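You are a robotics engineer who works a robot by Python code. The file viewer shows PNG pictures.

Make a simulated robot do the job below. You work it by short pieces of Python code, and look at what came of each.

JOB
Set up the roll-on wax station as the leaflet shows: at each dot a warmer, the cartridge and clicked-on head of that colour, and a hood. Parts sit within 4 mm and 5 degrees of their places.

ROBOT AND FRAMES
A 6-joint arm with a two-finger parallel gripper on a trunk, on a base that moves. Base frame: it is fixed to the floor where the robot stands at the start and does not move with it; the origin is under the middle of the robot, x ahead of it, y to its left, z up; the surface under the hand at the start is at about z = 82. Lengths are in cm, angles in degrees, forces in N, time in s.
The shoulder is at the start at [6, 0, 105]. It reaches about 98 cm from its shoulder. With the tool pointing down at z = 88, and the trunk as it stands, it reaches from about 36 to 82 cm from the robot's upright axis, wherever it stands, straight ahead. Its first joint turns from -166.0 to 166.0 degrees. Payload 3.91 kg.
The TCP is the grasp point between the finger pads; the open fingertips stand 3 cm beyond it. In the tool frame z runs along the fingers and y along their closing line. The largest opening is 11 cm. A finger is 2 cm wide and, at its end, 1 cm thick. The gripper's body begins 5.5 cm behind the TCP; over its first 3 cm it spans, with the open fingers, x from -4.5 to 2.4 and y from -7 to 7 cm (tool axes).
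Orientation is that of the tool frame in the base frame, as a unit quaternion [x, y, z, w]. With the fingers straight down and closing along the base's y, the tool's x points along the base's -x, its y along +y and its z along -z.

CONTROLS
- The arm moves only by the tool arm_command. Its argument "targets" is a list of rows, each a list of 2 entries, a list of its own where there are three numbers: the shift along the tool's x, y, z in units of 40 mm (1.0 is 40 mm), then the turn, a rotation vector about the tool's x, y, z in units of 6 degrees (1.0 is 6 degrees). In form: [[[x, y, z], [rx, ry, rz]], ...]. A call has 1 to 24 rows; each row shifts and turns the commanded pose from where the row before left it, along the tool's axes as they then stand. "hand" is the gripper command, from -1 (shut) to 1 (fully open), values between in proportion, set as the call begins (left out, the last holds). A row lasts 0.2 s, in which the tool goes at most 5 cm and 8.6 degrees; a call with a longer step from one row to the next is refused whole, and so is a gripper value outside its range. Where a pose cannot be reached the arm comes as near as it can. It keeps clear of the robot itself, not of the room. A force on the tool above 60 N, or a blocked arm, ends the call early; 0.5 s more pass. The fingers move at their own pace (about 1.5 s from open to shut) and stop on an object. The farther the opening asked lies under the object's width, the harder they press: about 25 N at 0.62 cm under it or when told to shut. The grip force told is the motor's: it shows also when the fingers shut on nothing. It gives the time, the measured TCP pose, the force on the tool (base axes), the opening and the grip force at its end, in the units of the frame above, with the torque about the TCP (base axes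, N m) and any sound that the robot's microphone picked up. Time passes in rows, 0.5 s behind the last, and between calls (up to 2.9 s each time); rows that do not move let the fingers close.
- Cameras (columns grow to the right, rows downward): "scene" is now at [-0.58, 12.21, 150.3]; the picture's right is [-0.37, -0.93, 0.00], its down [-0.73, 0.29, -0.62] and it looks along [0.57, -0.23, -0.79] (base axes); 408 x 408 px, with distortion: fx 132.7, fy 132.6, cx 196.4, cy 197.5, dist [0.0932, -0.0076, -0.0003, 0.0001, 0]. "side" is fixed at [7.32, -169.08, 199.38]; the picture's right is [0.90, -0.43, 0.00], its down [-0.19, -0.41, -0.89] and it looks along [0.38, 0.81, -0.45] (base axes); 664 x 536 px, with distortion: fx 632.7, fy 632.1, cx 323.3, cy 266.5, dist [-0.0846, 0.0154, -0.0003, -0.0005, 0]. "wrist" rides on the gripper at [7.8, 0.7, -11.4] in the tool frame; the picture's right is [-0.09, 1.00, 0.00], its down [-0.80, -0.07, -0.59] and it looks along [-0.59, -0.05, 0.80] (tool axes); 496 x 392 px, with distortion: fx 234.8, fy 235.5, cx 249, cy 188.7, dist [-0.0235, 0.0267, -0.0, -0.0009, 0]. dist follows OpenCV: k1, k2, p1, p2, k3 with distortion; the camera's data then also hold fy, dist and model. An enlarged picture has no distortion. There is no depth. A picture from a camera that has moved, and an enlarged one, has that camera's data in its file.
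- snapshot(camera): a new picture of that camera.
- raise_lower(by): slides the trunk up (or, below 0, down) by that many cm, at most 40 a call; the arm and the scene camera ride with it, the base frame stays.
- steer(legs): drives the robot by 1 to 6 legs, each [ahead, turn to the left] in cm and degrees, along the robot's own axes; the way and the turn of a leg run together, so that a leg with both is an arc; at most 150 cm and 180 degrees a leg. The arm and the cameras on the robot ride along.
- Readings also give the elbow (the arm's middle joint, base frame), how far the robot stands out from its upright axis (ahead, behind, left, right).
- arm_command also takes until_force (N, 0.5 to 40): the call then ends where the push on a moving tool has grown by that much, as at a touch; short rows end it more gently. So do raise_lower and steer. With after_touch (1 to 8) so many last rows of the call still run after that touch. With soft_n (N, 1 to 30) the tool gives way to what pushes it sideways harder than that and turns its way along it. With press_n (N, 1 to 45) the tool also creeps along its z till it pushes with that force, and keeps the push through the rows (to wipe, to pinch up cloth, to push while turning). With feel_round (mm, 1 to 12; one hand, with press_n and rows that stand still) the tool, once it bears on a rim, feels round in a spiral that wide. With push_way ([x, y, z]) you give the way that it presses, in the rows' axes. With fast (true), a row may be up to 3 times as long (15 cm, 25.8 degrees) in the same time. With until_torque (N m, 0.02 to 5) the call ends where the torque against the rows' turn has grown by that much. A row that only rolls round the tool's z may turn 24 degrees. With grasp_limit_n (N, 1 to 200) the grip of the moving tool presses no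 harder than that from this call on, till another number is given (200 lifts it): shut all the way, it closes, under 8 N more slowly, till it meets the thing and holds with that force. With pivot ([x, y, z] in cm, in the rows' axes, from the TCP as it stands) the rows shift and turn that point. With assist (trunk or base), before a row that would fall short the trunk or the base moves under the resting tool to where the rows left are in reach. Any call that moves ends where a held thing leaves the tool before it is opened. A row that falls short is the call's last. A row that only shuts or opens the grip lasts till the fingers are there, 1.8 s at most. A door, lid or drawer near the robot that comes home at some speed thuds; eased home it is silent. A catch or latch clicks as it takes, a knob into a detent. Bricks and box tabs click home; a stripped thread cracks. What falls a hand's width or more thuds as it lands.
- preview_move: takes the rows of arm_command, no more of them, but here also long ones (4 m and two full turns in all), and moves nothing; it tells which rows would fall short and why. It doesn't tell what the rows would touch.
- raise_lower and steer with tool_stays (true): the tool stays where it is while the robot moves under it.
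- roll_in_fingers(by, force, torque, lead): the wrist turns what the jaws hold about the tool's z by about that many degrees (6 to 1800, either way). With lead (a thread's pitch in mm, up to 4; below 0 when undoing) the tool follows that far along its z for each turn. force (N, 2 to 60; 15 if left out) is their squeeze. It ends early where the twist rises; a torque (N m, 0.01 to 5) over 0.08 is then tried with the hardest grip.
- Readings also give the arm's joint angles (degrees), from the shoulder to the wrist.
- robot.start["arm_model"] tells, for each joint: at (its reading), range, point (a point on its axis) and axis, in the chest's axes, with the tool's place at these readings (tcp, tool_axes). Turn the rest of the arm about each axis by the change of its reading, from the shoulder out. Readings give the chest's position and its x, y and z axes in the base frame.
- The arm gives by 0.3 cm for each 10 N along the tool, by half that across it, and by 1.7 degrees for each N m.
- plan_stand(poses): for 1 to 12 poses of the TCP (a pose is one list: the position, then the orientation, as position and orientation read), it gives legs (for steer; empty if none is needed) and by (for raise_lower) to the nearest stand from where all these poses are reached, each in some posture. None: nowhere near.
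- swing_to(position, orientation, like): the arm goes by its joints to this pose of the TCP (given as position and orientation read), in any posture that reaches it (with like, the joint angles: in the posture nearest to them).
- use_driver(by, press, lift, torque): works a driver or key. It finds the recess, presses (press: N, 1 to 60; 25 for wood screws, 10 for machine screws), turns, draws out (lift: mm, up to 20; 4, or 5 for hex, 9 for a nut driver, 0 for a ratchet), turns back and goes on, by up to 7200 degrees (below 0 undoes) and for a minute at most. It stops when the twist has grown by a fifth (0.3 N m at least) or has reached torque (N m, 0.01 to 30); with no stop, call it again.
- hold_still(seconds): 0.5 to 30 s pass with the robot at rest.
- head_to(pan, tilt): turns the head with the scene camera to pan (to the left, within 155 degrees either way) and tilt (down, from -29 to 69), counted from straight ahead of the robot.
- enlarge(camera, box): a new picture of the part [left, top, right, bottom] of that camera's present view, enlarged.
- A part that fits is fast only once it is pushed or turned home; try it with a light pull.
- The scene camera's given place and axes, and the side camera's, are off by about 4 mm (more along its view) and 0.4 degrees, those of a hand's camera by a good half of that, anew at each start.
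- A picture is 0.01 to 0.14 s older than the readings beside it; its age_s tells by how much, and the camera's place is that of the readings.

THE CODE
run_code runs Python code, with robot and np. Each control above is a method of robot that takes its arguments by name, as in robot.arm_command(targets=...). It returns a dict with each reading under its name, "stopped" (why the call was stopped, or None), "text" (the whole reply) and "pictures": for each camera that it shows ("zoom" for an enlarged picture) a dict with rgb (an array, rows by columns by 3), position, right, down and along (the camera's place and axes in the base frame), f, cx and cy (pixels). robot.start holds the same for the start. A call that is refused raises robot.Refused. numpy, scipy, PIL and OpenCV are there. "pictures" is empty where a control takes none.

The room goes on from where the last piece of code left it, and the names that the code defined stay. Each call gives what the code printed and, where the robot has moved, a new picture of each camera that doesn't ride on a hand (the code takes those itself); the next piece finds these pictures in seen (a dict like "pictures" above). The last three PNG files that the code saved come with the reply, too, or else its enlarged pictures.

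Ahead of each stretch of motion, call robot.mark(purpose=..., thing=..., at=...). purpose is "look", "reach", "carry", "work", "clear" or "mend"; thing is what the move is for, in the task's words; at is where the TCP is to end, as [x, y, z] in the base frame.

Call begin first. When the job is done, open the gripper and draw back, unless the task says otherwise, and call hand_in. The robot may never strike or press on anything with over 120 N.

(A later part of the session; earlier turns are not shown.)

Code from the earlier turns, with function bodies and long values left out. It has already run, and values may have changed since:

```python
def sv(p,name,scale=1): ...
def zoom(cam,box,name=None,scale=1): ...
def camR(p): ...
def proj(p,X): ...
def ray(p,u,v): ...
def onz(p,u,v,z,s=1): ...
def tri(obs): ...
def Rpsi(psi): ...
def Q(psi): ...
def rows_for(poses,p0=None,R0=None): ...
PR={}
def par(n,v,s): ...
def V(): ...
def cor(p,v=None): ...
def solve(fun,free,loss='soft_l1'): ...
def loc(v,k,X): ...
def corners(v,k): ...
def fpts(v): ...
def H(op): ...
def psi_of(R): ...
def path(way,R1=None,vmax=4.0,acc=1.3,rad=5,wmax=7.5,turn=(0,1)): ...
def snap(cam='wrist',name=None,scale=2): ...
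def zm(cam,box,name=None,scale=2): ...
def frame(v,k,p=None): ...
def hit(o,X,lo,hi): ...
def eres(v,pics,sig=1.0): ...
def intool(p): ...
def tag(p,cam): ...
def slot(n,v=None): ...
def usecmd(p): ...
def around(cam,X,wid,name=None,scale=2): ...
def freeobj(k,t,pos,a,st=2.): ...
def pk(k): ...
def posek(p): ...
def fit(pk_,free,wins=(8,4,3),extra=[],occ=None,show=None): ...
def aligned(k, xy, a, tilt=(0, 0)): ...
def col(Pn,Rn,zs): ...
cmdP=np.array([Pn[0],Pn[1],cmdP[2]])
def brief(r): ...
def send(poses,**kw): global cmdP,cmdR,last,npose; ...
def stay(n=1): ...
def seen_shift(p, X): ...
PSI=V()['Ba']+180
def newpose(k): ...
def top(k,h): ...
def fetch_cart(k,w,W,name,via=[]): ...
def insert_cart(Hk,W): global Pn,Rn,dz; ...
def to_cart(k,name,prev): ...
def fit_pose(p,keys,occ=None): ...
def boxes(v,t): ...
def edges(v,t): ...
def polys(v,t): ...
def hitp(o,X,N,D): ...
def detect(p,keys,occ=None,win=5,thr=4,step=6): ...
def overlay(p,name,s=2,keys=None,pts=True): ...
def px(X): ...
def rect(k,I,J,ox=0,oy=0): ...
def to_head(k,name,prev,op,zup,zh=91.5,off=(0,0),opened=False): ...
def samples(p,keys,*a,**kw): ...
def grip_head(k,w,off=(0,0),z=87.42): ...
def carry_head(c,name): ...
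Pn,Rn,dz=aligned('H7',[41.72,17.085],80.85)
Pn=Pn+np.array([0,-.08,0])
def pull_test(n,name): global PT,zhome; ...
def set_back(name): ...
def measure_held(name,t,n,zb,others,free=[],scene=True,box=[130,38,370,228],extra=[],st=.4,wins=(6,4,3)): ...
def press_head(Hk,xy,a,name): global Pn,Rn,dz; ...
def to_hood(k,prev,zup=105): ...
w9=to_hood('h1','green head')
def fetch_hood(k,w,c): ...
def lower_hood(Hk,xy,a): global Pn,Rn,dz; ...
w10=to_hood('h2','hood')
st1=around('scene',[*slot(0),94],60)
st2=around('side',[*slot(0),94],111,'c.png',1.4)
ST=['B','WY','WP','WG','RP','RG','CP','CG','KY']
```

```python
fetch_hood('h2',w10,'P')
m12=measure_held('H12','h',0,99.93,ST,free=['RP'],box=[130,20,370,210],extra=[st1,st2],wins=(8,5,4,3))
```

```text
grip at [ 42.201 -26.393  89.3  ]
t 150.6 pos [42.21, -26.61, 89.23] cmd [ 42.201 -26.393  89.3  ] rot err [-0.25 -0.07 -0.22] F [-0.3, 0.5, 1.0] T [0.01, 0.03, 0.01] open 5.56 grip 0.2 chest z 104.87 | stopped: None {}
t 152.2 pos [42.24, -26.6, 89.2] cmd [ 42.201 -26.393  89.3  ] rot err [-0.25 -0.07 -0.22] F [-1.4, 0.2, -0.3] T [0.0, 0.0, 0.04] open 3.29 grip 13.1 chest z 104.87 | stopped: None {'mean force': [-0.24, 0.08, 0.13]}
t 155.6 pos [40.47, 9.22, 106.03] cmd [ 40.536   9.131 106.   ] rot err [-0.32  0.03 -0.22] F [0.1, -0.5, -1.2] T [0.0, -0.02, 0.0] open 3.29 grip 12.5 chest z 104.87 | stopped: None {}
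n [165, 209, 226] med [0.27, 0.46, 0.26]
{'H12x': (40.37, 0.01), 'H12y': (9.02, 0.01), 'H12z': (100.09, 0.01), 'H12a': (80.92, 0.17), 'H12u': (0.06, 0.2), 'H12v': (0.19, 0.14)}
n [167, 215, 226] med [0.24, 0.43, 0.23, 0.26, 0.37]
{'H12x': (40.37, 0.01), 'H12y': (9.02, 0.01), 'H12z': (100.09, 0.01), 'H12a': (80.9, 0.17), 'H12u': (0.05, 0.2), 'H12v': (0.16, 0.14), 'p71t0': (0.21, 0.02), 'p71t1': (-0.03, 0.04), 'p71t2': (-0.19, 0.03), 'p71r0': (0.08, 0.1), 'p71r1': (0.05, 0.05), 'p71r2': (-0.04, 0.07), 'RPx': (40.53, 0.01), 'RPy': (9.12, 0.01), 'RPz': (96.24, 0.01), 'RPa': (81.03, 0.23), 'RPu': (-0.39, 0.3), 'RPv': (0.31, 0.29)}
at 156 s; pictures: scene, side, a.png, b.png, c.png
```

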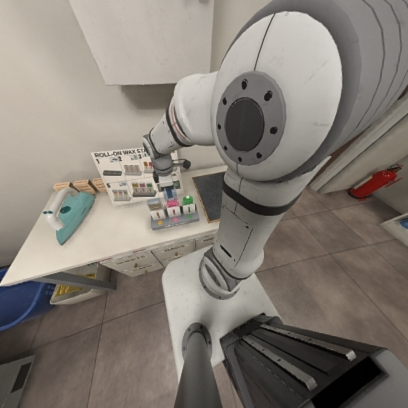

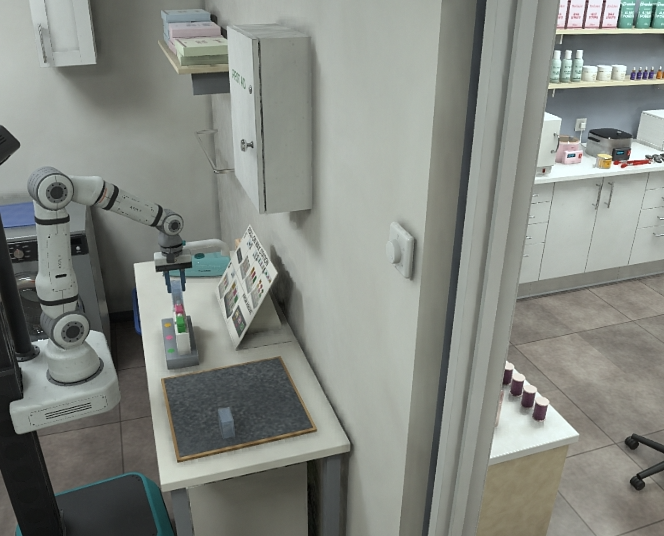

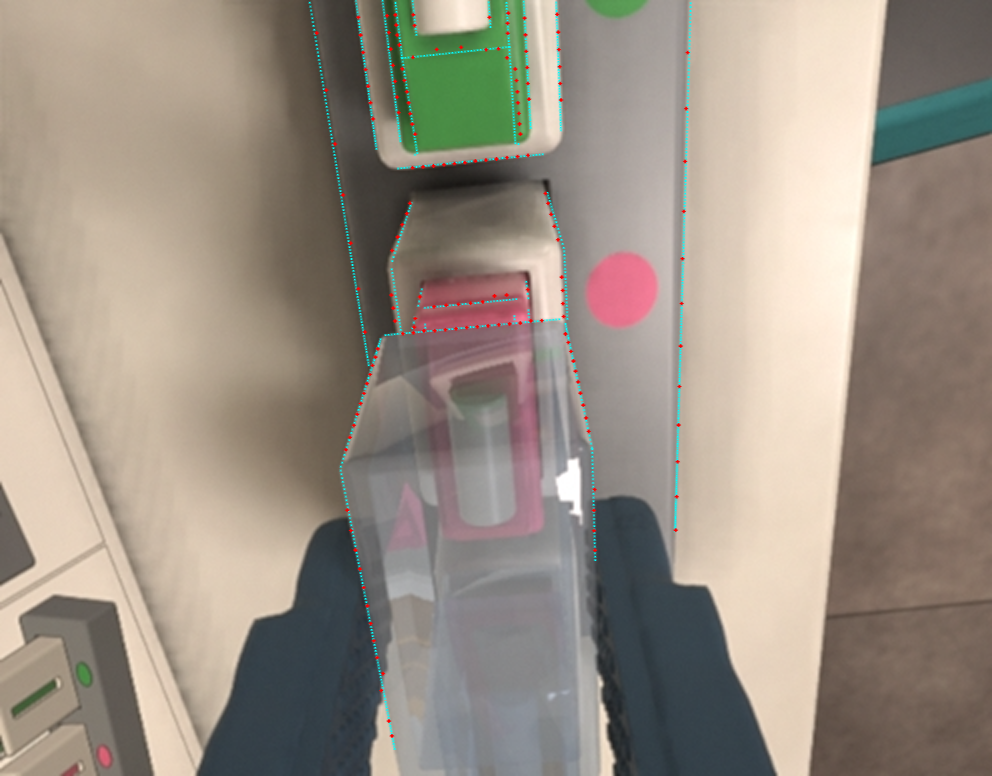

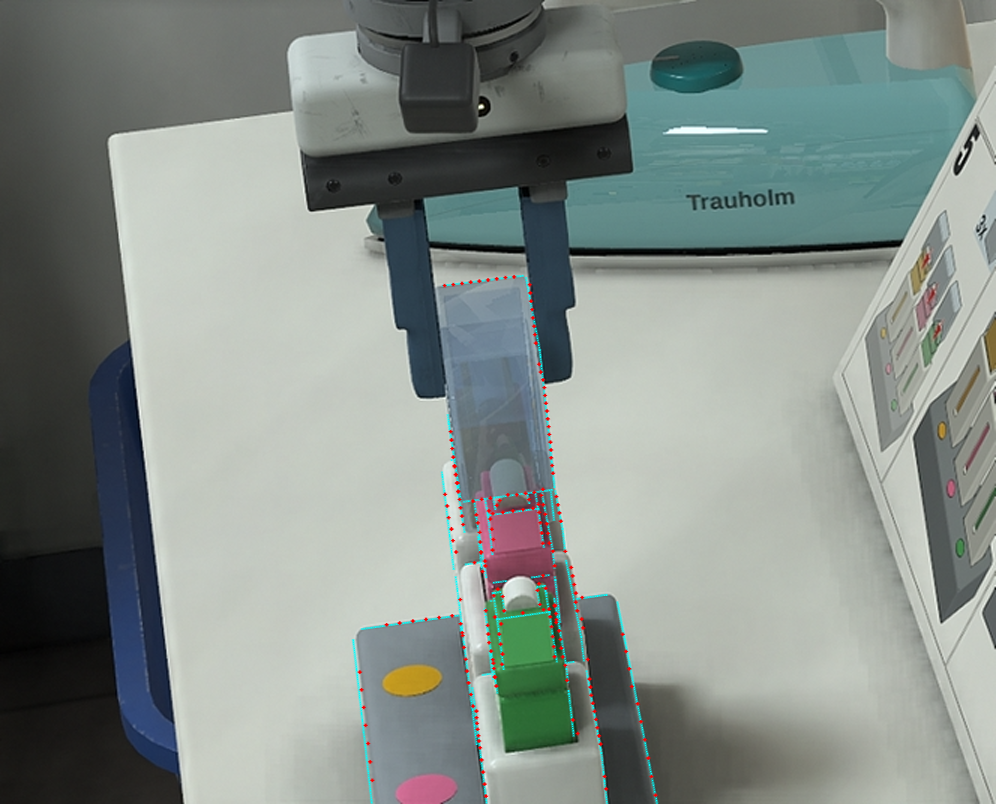

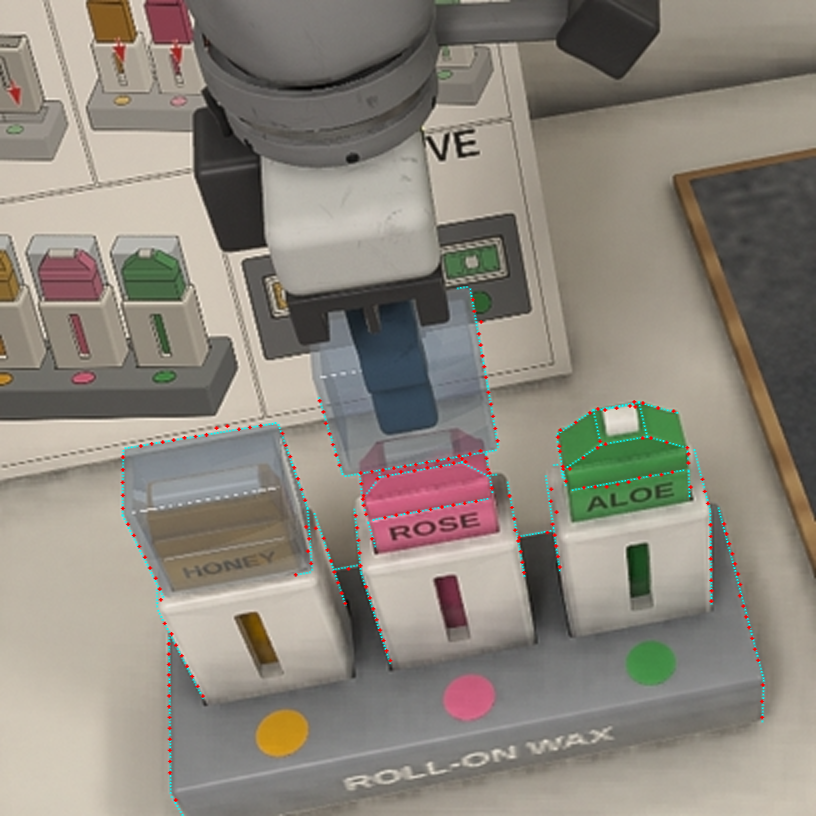

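```python
zb=lower_hood('H12',[40.50,9.15],80.95)
assert zb<94.4
w11=to_hood('h3','hood')
st1=around('scene',[*slot(0),94],60); st2=around('side',[*slot(0),94],111,'c.png',1.4)
freeobj('KP','h',[40.5,9.15,94.15],80.9,.4); ST=['B','WY','WP','WG','RG','CG','KY','KP']; par('KPz',94.15,.03)
fit([(st1,ST)],pk('KP'),wins=(4,3)); overlay(st1,'b.png',2.4)
```

```text
shift [0.117 0.133 0.   ] turn [-0.03  -0.096  0.053] tcp above bottom 5.912955997087238
t 158.9 pos [40.66, 9.06, 100.1] cmd [ 40.653   9.264 100.101] rot err [-0.29  0.12 -0.28] F [-0.4, -0.3, 0.3] T [0.04, -0.02, 0.01] open 3.29 grip 12.0 chest z 104.87 | stopped: stopped in row 10: the force on the tool changed by as much as was asked; the commanded pose now lies on the row's line, as far along as the tool got {}
hood bottom 94.18704400291276 (rim 94.15)
t 159.6 pos [40.66, 9.07, 100.08] cmd [ 40.653   9.264 100.101] rot err [-0.29  0.12 -0.28] F [0.3, 0.0, -0.1] T [-0.02, 0.01, -0.04] open 5.58 grip 0.0 chest z 104.87 | stopped: None {'mean force': [0.13, -0.23, 0.22]}
t 163.4 pos [40.67, -38.38, 94.05] cmd [ 40.8   -37.966  93.8  ] rot err [-0.24  0.09 -0.41] F [0.3, -0.6, 0.3] T [-0.04, -0.02, -0.01] open 5.58 grip 0.1 chest z 104.87 | stopped: None {}
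score 73.7 of 76 {'p74t0': 0.17, 'p74t1': -0.16, 'p74t2': -0.38, 'p74r0': 0.17, 'p74r1': 0.0, 'p74r2': 0.12}
[ 40.879 -37.757  87.807]
n [230] med [0.27]
{'KPx': (40.58, 0.04), 'KPy': (9.1, 0.02), 'KPz': (94.15, 0.03), 'KPa': (79.66, 0.51), 'KPu': (0.26, 0.29), 'KPv': (0.19, 0.39)}
at 163 s; pictures: scene, side, a.png, c.png, b.png
```

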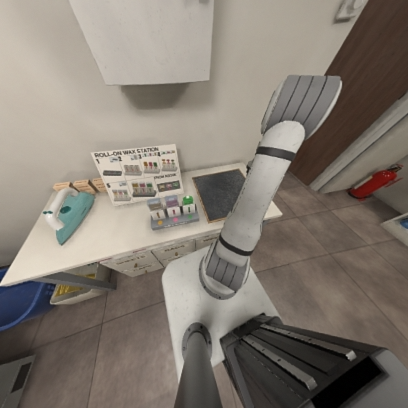

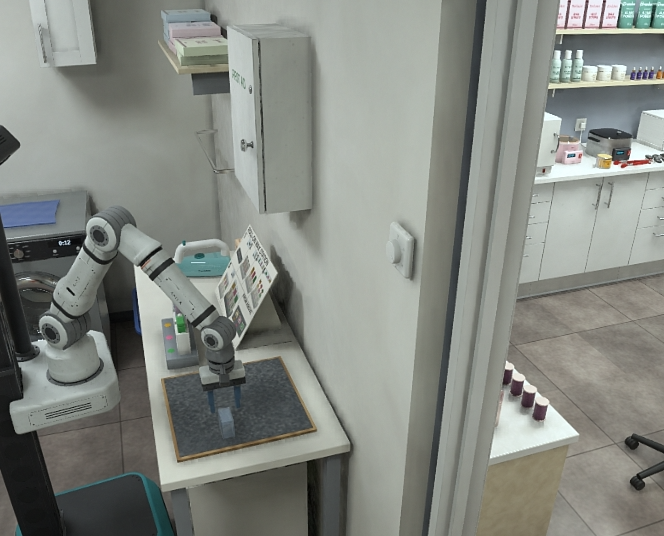

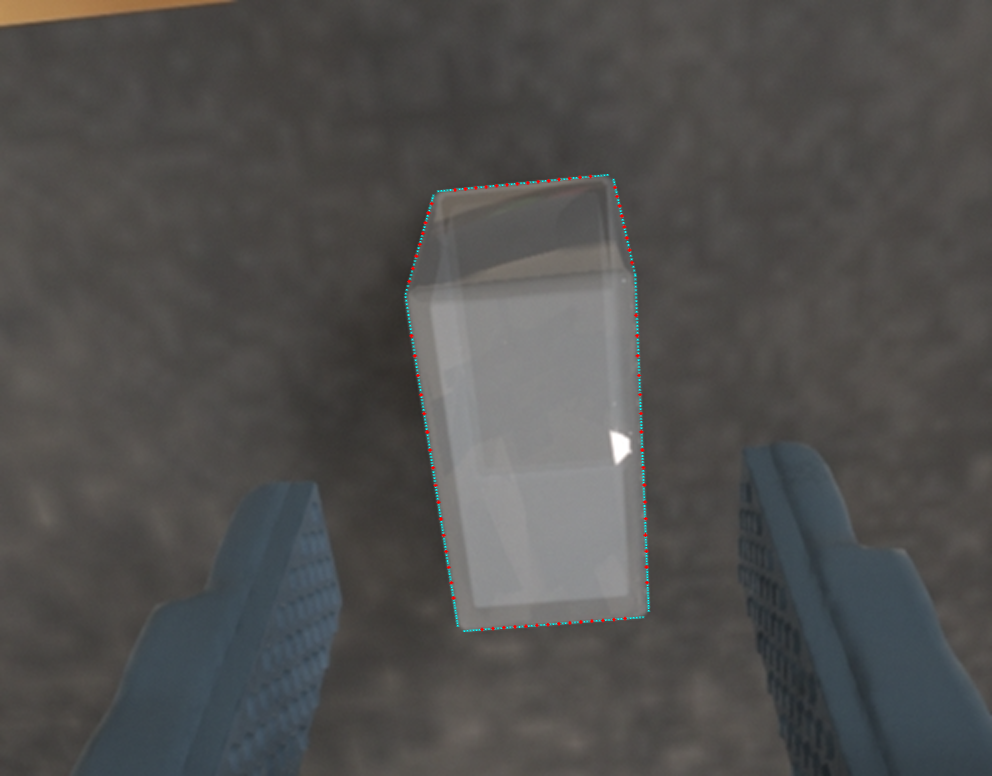

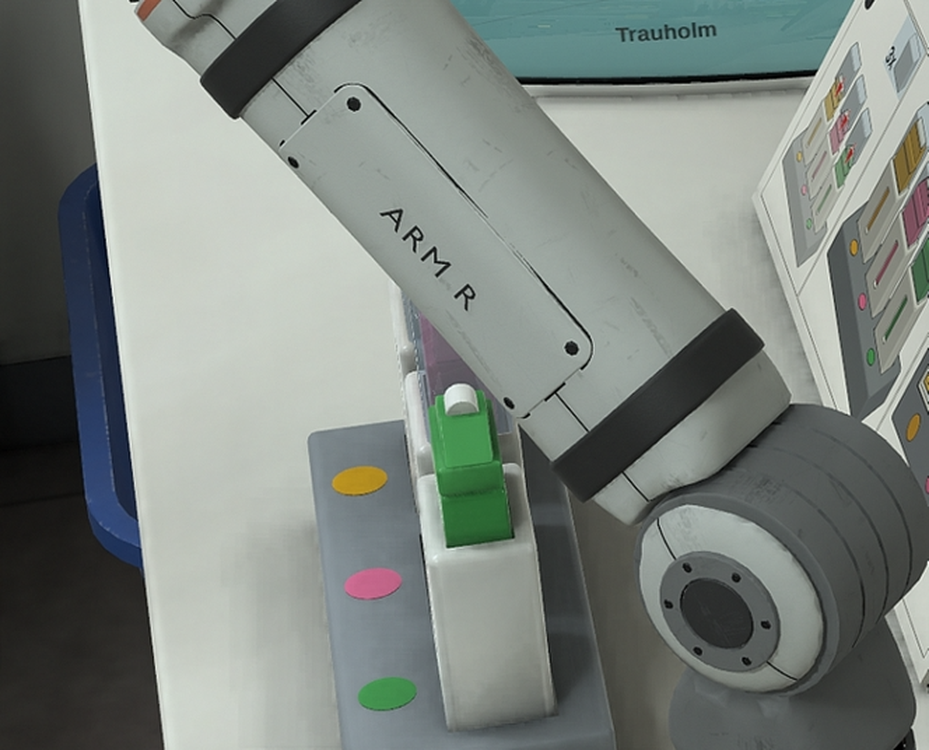

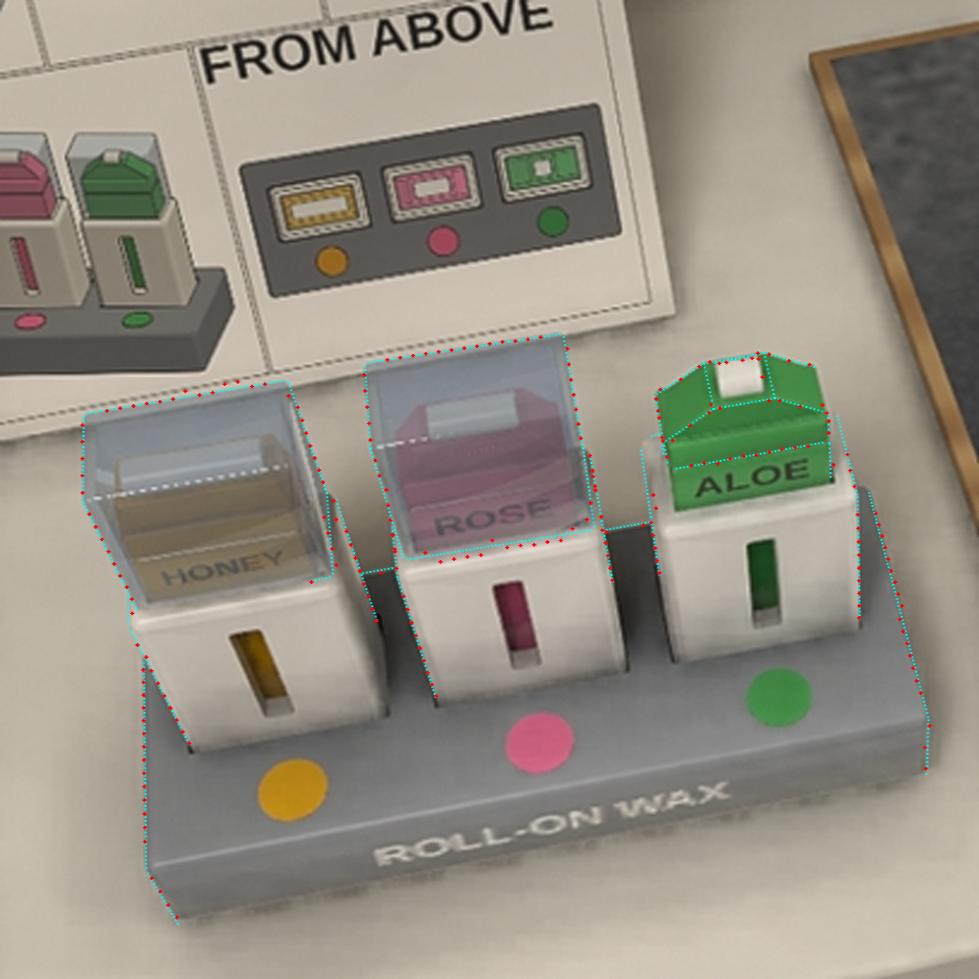

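```python
fetch_hood('h3',w11,'G')
m13=measure_held('H13','h',-1,99.93,ST,free=['RG'],box=[130,20,370,210],extra=[st1],wins=(8,5,4,3))
```

```text
grip at [ 40.879 -37.757  89.3  ]
t 164.9 pos [40.86, -37.87, 89.55] cmd [ 40.879 -37.757  89.3  ] rot err [-0.31  0.18 -0.41] F [0.2, 0.4, -1.0] T [0.01, -0.02, -0.01] open 5.58 grip 0.0 chest z 104.87 | stopped: None {}
t 166.4 pos [40.89, -37.86, 89.56] cmd [ 40.879 -37.757  89.3  ] rot err [-0.31  0.18 -0.41] F [-1.1, 0.0, 1.5] T [-0.03, 0.01, 0.04] open 3.29 grip 11.5 chest z 104.87 | stopped: None {'mean force': [-0.02, 0.08, 0.12]}
t 170.0 pos [39.14, 1.31, 106.11] cmd [ 39.04    1.319 106.   ] rot err [-0.15  0.17 -0.15] F [-0.2, -0.8, 0.3] T [-0.02, 0.02, -0.03] open 3.26 grip 15.4 chest z 104.87 | stopped: None {}
n [80, 183, 178] med [0.27, 0.48, 0.35]
{'H13x': (39.03, 0.01), 'H13y': (1.02, 0.01), 'H13z': (99.78, 0.01), 'H13a': (80.59, 0.24), 'H13u': (0.08, 0.22), 'H13v': (0.23, 0.16)}
n [82, 183, 180] med [0.25, 0.48, 0.3, 0.26]
{'H13x': (39.03, 0.01), 'H13y': (1.02, 0.02), 'H13z': (99.78, 0.01), 'H13a': (80.55, 0.24), 'H13u': (0.14, 0.22), 'H13v': (0.2, 0.16), 'p77t0': (-0.06, 0.02), 'p77t1': (-0.03, 0.04), 'p77t2': (-0.25, 0.04), 'p77r0': (0.18, 0.1), 'p77r1': (0.34, 0.08), 'p77r2': (0.09, 0.13), 'RGx': (39.03, 0.01), 'RGy': (1.32, 0.01), 'RGz': (96.19, 0.02), 'RGa': (80.74, 0.33), 'RGu': (-0.23, 0.37), 'RGv': (-0.1, 0.34)}
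at 170 s; pictures: scene, side, a.png, b.png, c.png
```

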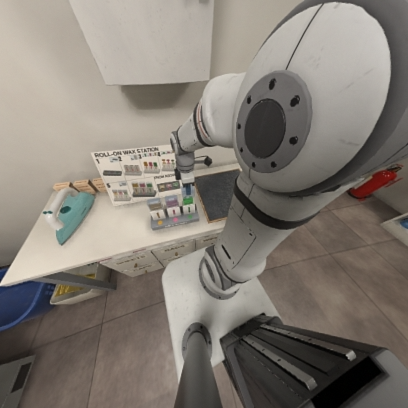

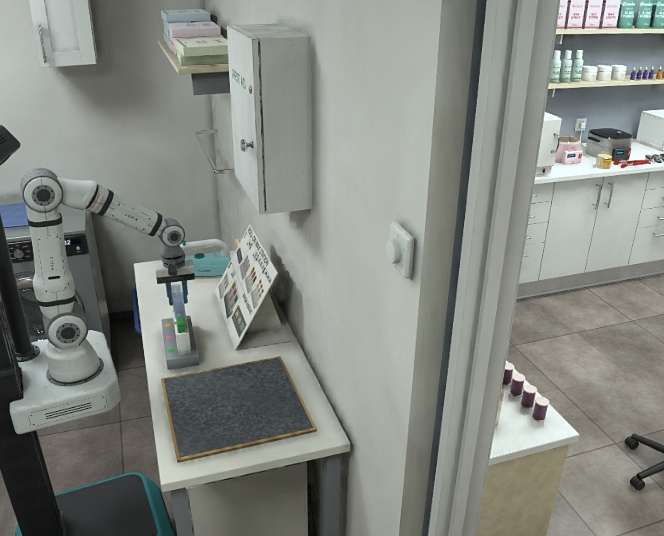

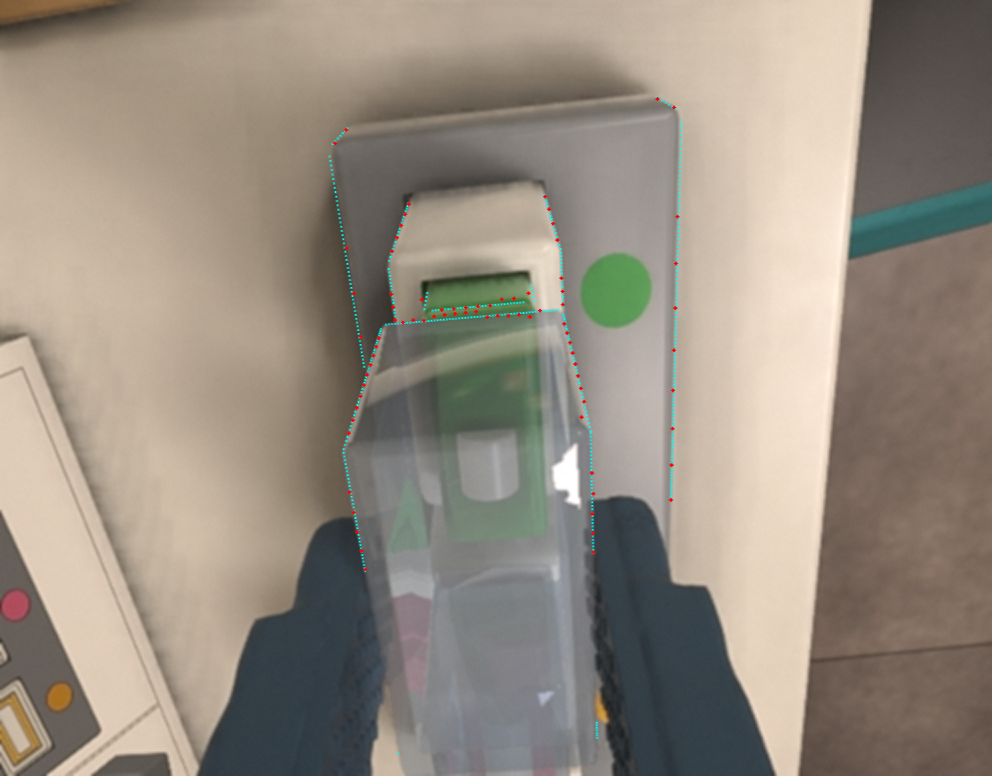

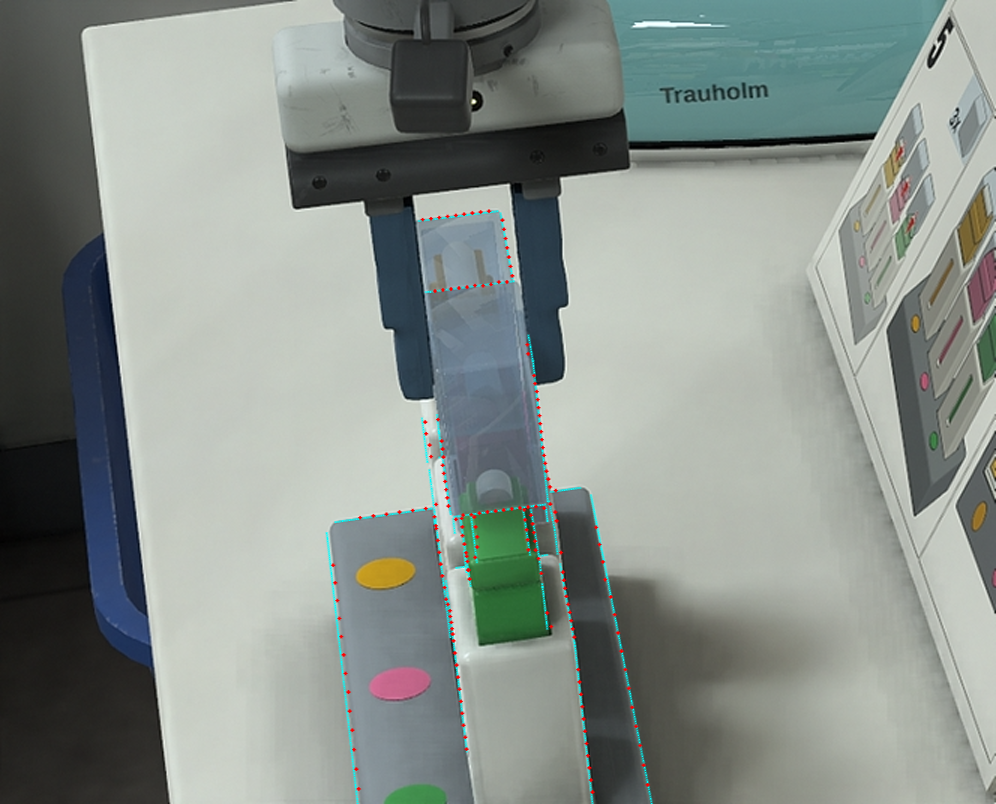

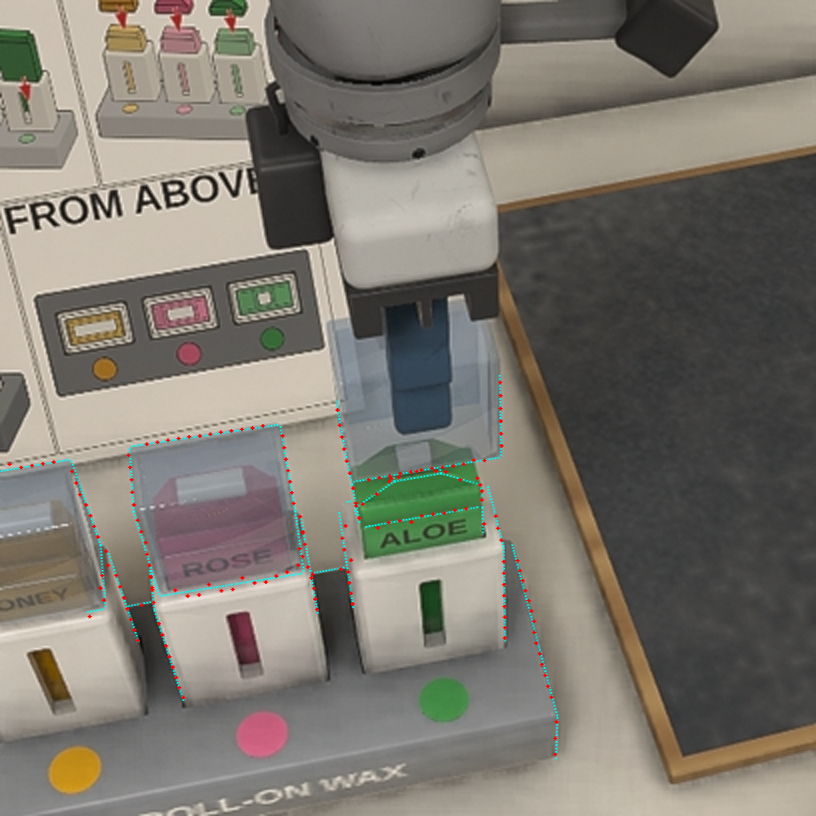

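```python
zb=lower_hood('H13',[39.06,1.33],80.82)
assert zb<94.4
end=[47,-15,108]
robot.mark(purpose='clear',thing='hood',at=end)
send(stay(),hand=H(5.6))
send(path([[cmdP[0],cmdP[1],108],end],rad=4),hand=1)
f1=around('scene',[*slot(0),93],60,'a.png',2.4); f2=around('side',[*slot(0),93],111,'b.png',1.5); f3=snap('wrist','c.png')
freeobj('KG','h',[39.06,1.3,94.15],80.8,1); ST=['B','WY','WP','WG','KY','KP','KG']
for k in ('KY','KP'): par(k+'z',94.15,1); par(k+'u',0,1); par(k+'v',0,1)
fit([(f1,ST),(f2,ST)],sum([pk(k) for k in ST[1:]],[]),wins=(4,3),show=['KGz'])
v=V()
for c,n in zip('YPG',(1,0,-1)):
    for t in 'WRK':
        k=t+c; print(k,'off mm',(10*(np.array([v[k+'x'],v[k+'y']])-slot(n))).round(1),'z',round(v[k+'z'],2),'yaw',round(v[k+'a']-v['Ba'],1),'tilt',round(np.hypot(v[k+'u'],v[k+'v']),1))
```

```text
shift [ 0.015  0.317 -0.   ] turn [-0.081 -0.12   0.267] tcp above bottom 6.219712037341125
t 173.3 pos [39.15, 1.47, 100.49] cmd [ 39.055   1.637 100.489] rot err [-0.26 -0.02 -0.17] F [-0.1, 0.1, 1.9] T [-0.01, 0.04, 0.0] open 3.26 grip 14.4 chest z 104.87 | stopped: stopped in row 11: the force on the tool changed by as much as was asked; the commanded pose now lies on the row's line, as far along as the tool got {}
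hood bottom 94.27028796265887 (rim 94.15)
t 174.1 pos [39.15, 1.47, 100.46] cmd [ 39.055   1.637 100.489] rot err [-0.26 -0.02 -0.17] F [0.6, -0.3, 0.0] T [0.02, 0.03, 0.01] open 5.54 grip 0.0 chest z 104.87 | stopped: None {'mean force': [-0.2, -0.01, -0.09]}
t 176.3 pos [46.86, -15.03, 108.13] cmd [ 47. -15. 108.] rot err [-0.09 -0.03 -0.17] F [-0.1, 0.3, 1.4] T [-0.04, 0.0, 0.01] open 10.99 grip 0.1 chest z 104.87 | stopped: None {}
n [235, 228] med [0.28, 0.22]
{'KGz': (94.13, 0.02)}
WY off mm [0.3 0.3] z 83.66 yaw 0.2 tilt 0.1
RY off mm [-0.2  0.1] z 96.18 yaw 0.2 tilt 0.2
KY off mm [ 0.6 -0.4] z 94.14 yaw 0.0 tilt 0.6
WP off mm [ 0.4 -0.3] z 83.66 yaw 0.4 tilt 0.1
RP off mm [ 0.7 -0.9] z 96.24 yaw 0.2 tilt 0.5
KP off mm [-1.3 -0.9] z 94.15 yaw -0.6 tilt 3.6
WG off mm [-0.8 -0.5] z 83.66 yaw 0.1 tilt 0.0
RG off mm [-1.5  0.1] z 96.19 yaw -0.1 tilt 0.3
KG off mm [-1.7  0.1] z 94.13 yaw 0.4 tilt 0.8
at 176 s; pictures: scene, side, a.png, b.png, c.png
```

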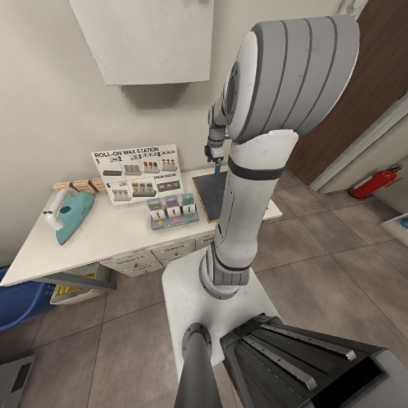

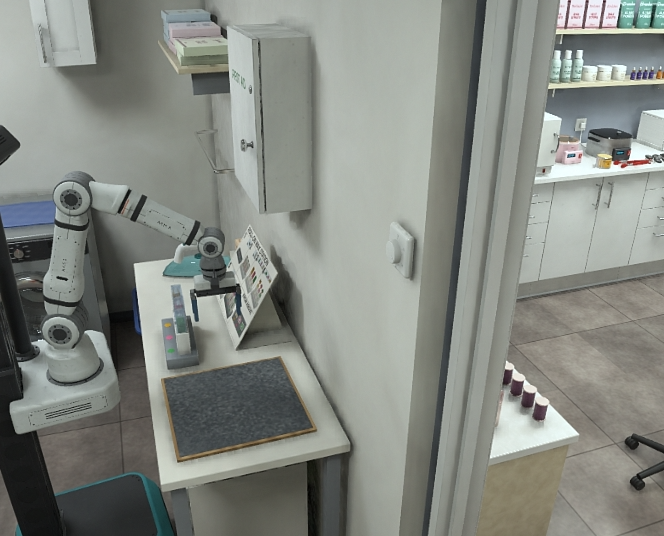

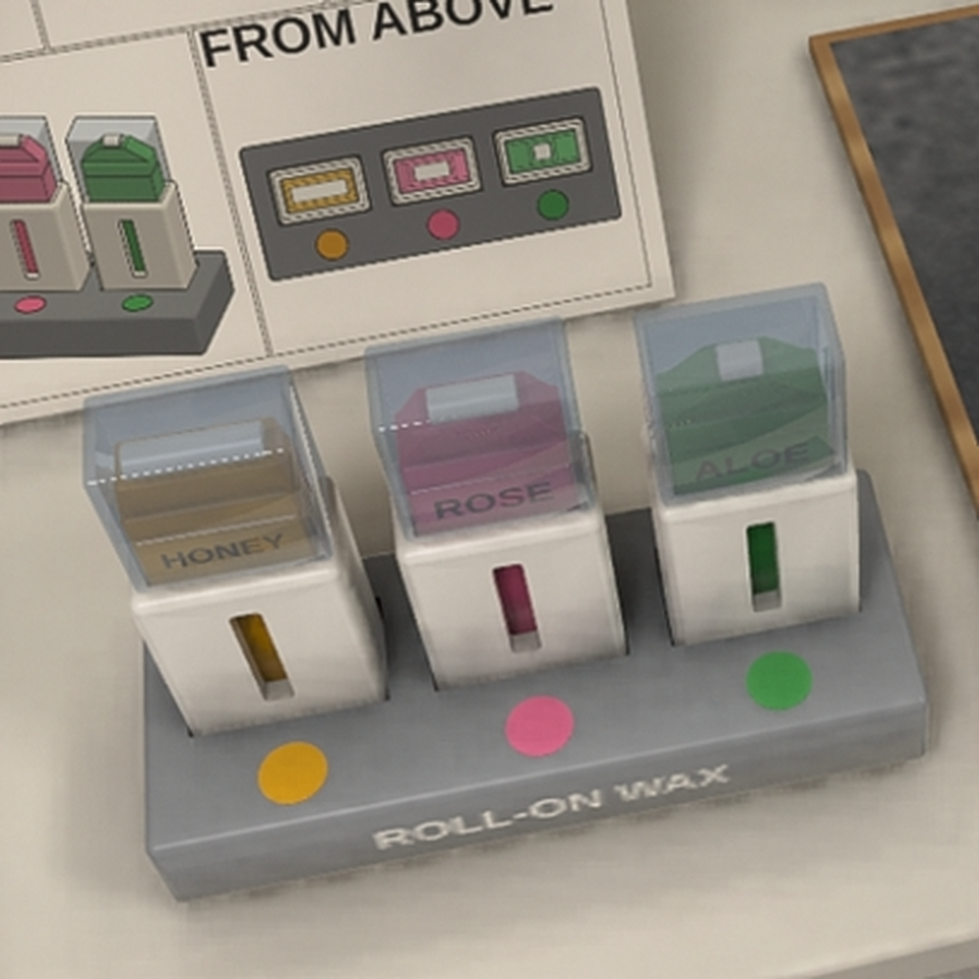

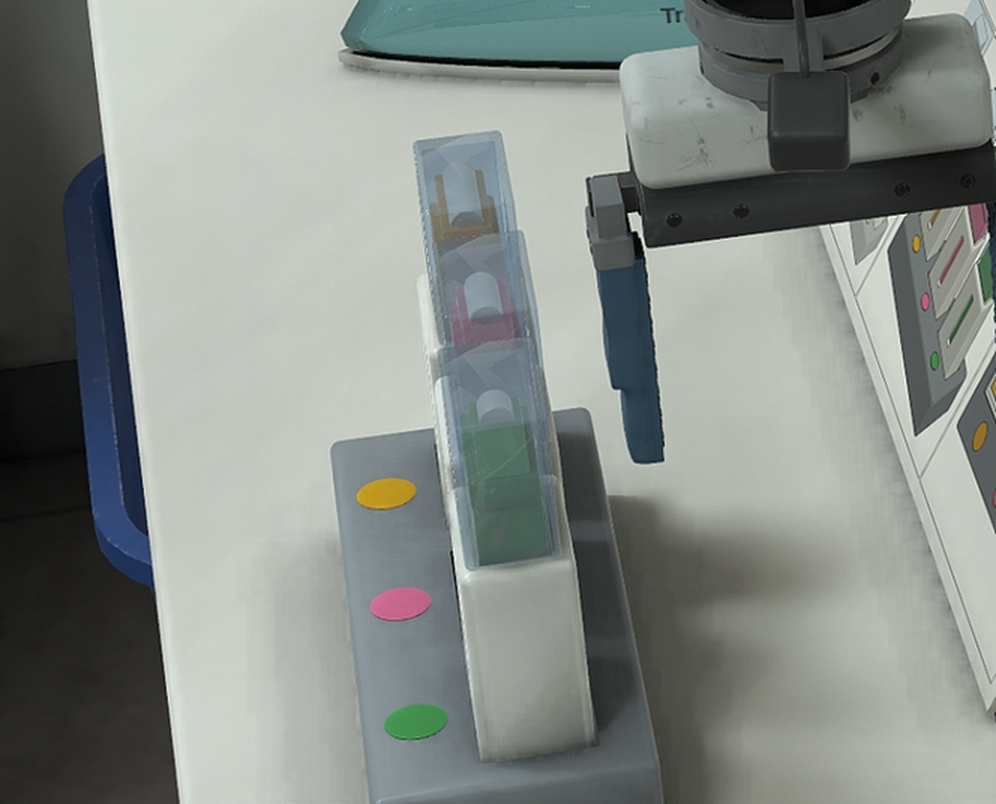

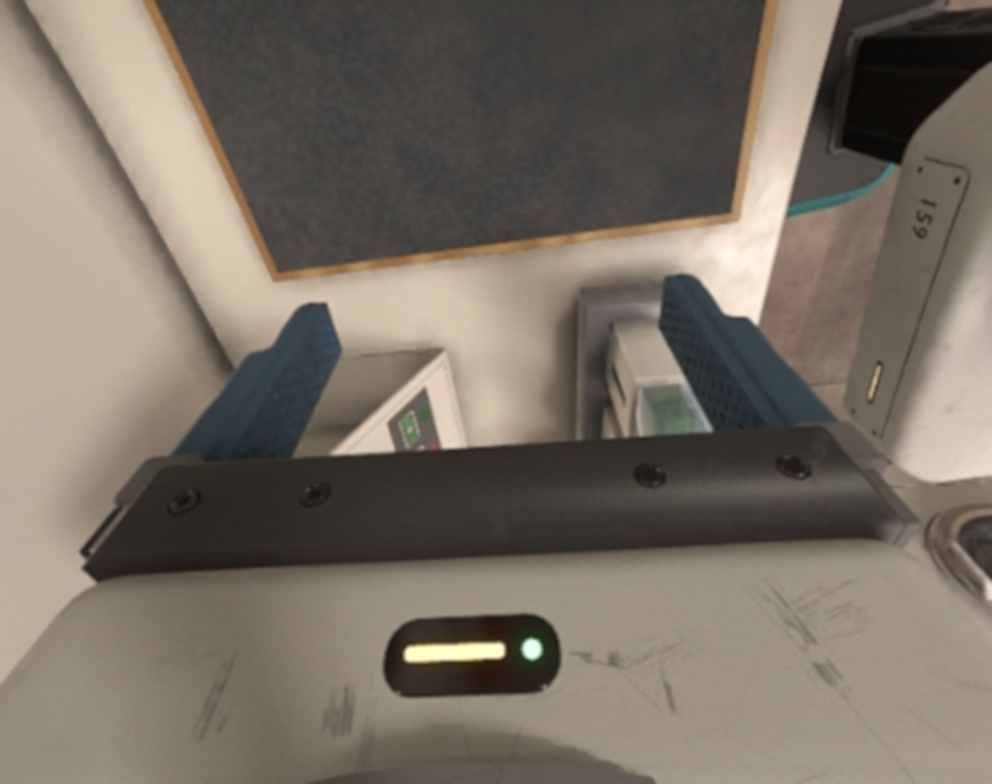

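```python
_s2=samples
def samples(p,keys,*a,**kw):
    E=edges(V(),'h')
    for s in _s2(p,keys,*a,**kw):
        if s[0][0]=='K' and p['cam']=='scene' and max(E[s[1],2],E[s[1],5])<1: continue
        yield s
fit([(f1,ST),(f2,ST)],pk('KY')+pk('KP')+pk('KG'),wins=(5,4,3),show=pk('KP'))
freeobj('KP','h',[40.55,9.1,94.15],80.8,2)
fit([(f1,ST),(f2,ST)],pk('KP'),wins=(4,3))
v=V()
for c,n in zip('YPG',(1,0,-1)):
    k='K'+c; print(k,'off mm',(10*(np.array([v[k+'x'],v[k+'y']])-slot(n))).round(1),'z',round(v[k+'z'],2),'yaw',round(v[k+'a']-v['Ba'],1),'tilt',round(np.hypot(v[k+'u'],v[k+'v']),1))
overlay(f1,'a.png',2.4,pts=False); overlay(f2,'b.png',2,pts=False)
```

```text
n [198, 231] med [0.23, 0.18]
{'KPx': (40.66, 0.04), 'KPy': (9.14, 0.03), 'KPz': (94.11, 0.02), 'KPa': (80.78, 0.23), 'KPu': (0.9, 0.44), 'KPv': (0.16, 0.45)}
n [199, 228] med [0.23, 0.19]
{'KPx': (40.49, 0.04), 'KPy': (9.14, 0.03), 'KPz': (94.13, 0.02), 'KPa': (80.8, 0.27), 'KPu': (0.98, 0.44), 'KPv': (1.96, 0.49)}
KY off mm [ 0.6 -0.7] z 94.17 yaw 0.1 tilt 0.4
KP off mm [ 0.3 -0.7] z 94.13 yaw -0.0 tilt 2.2
KG off mm [-1.7  0.1] z 94.13 yaw 0.4 tilt 0.8
at 176 s; pictures: a.png, b.png
```

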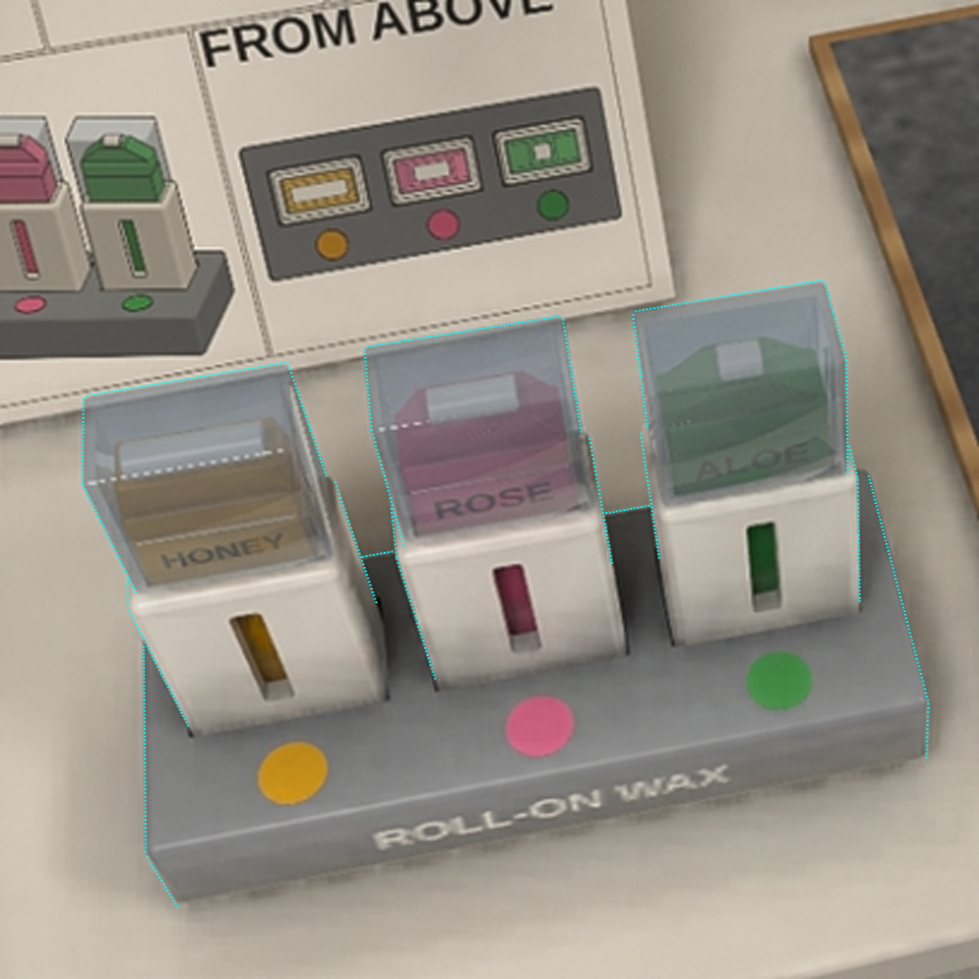

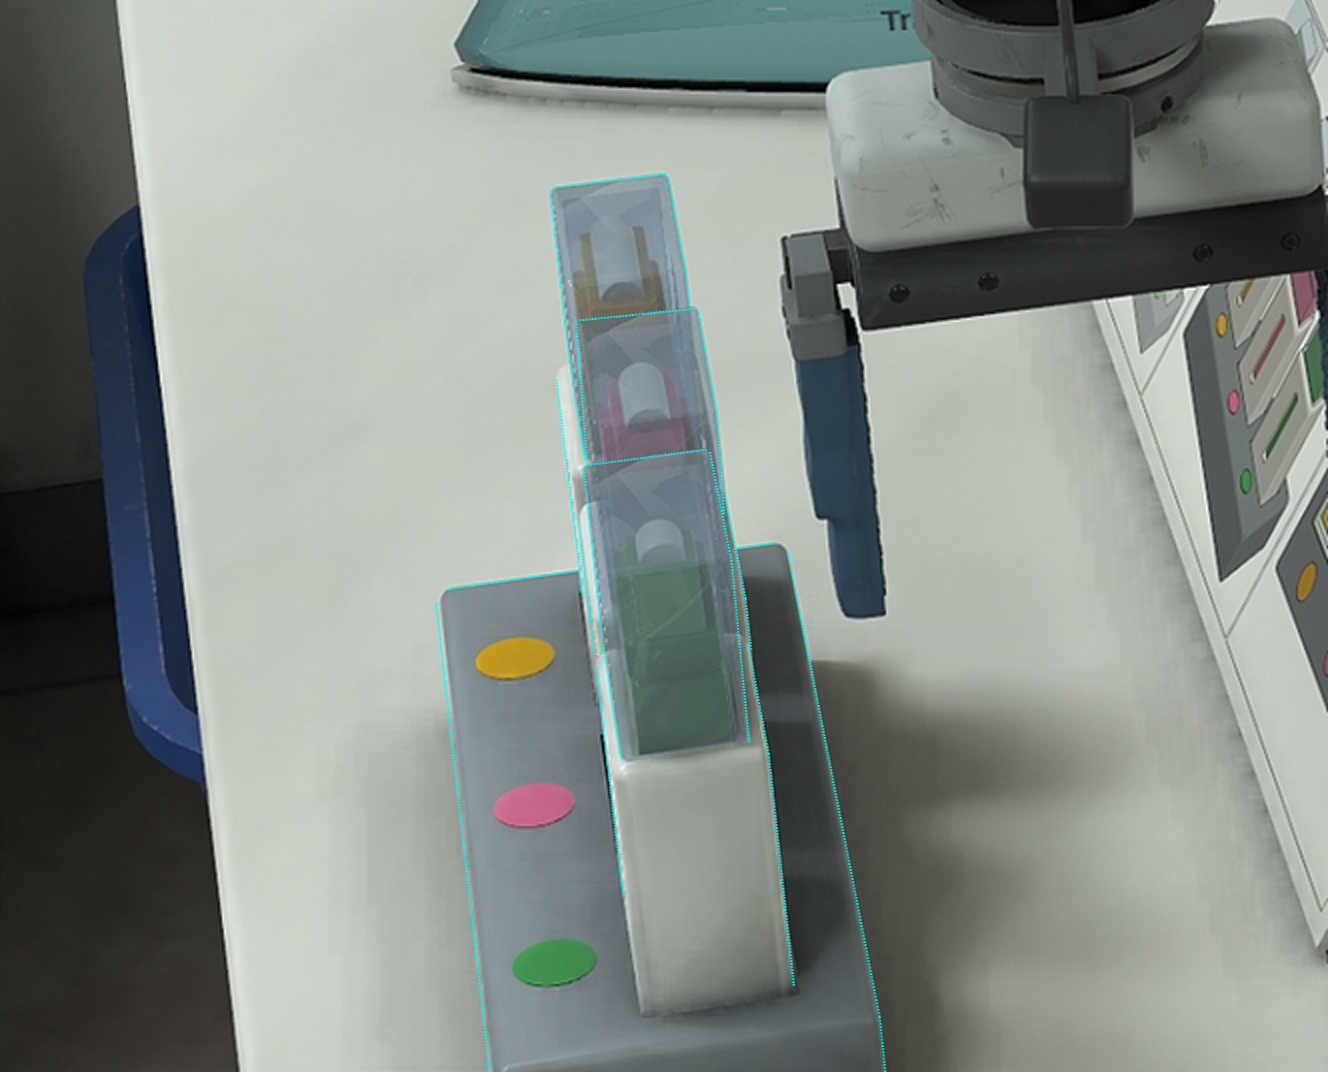

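Request:
hand_in()

```text
Handed in.
```

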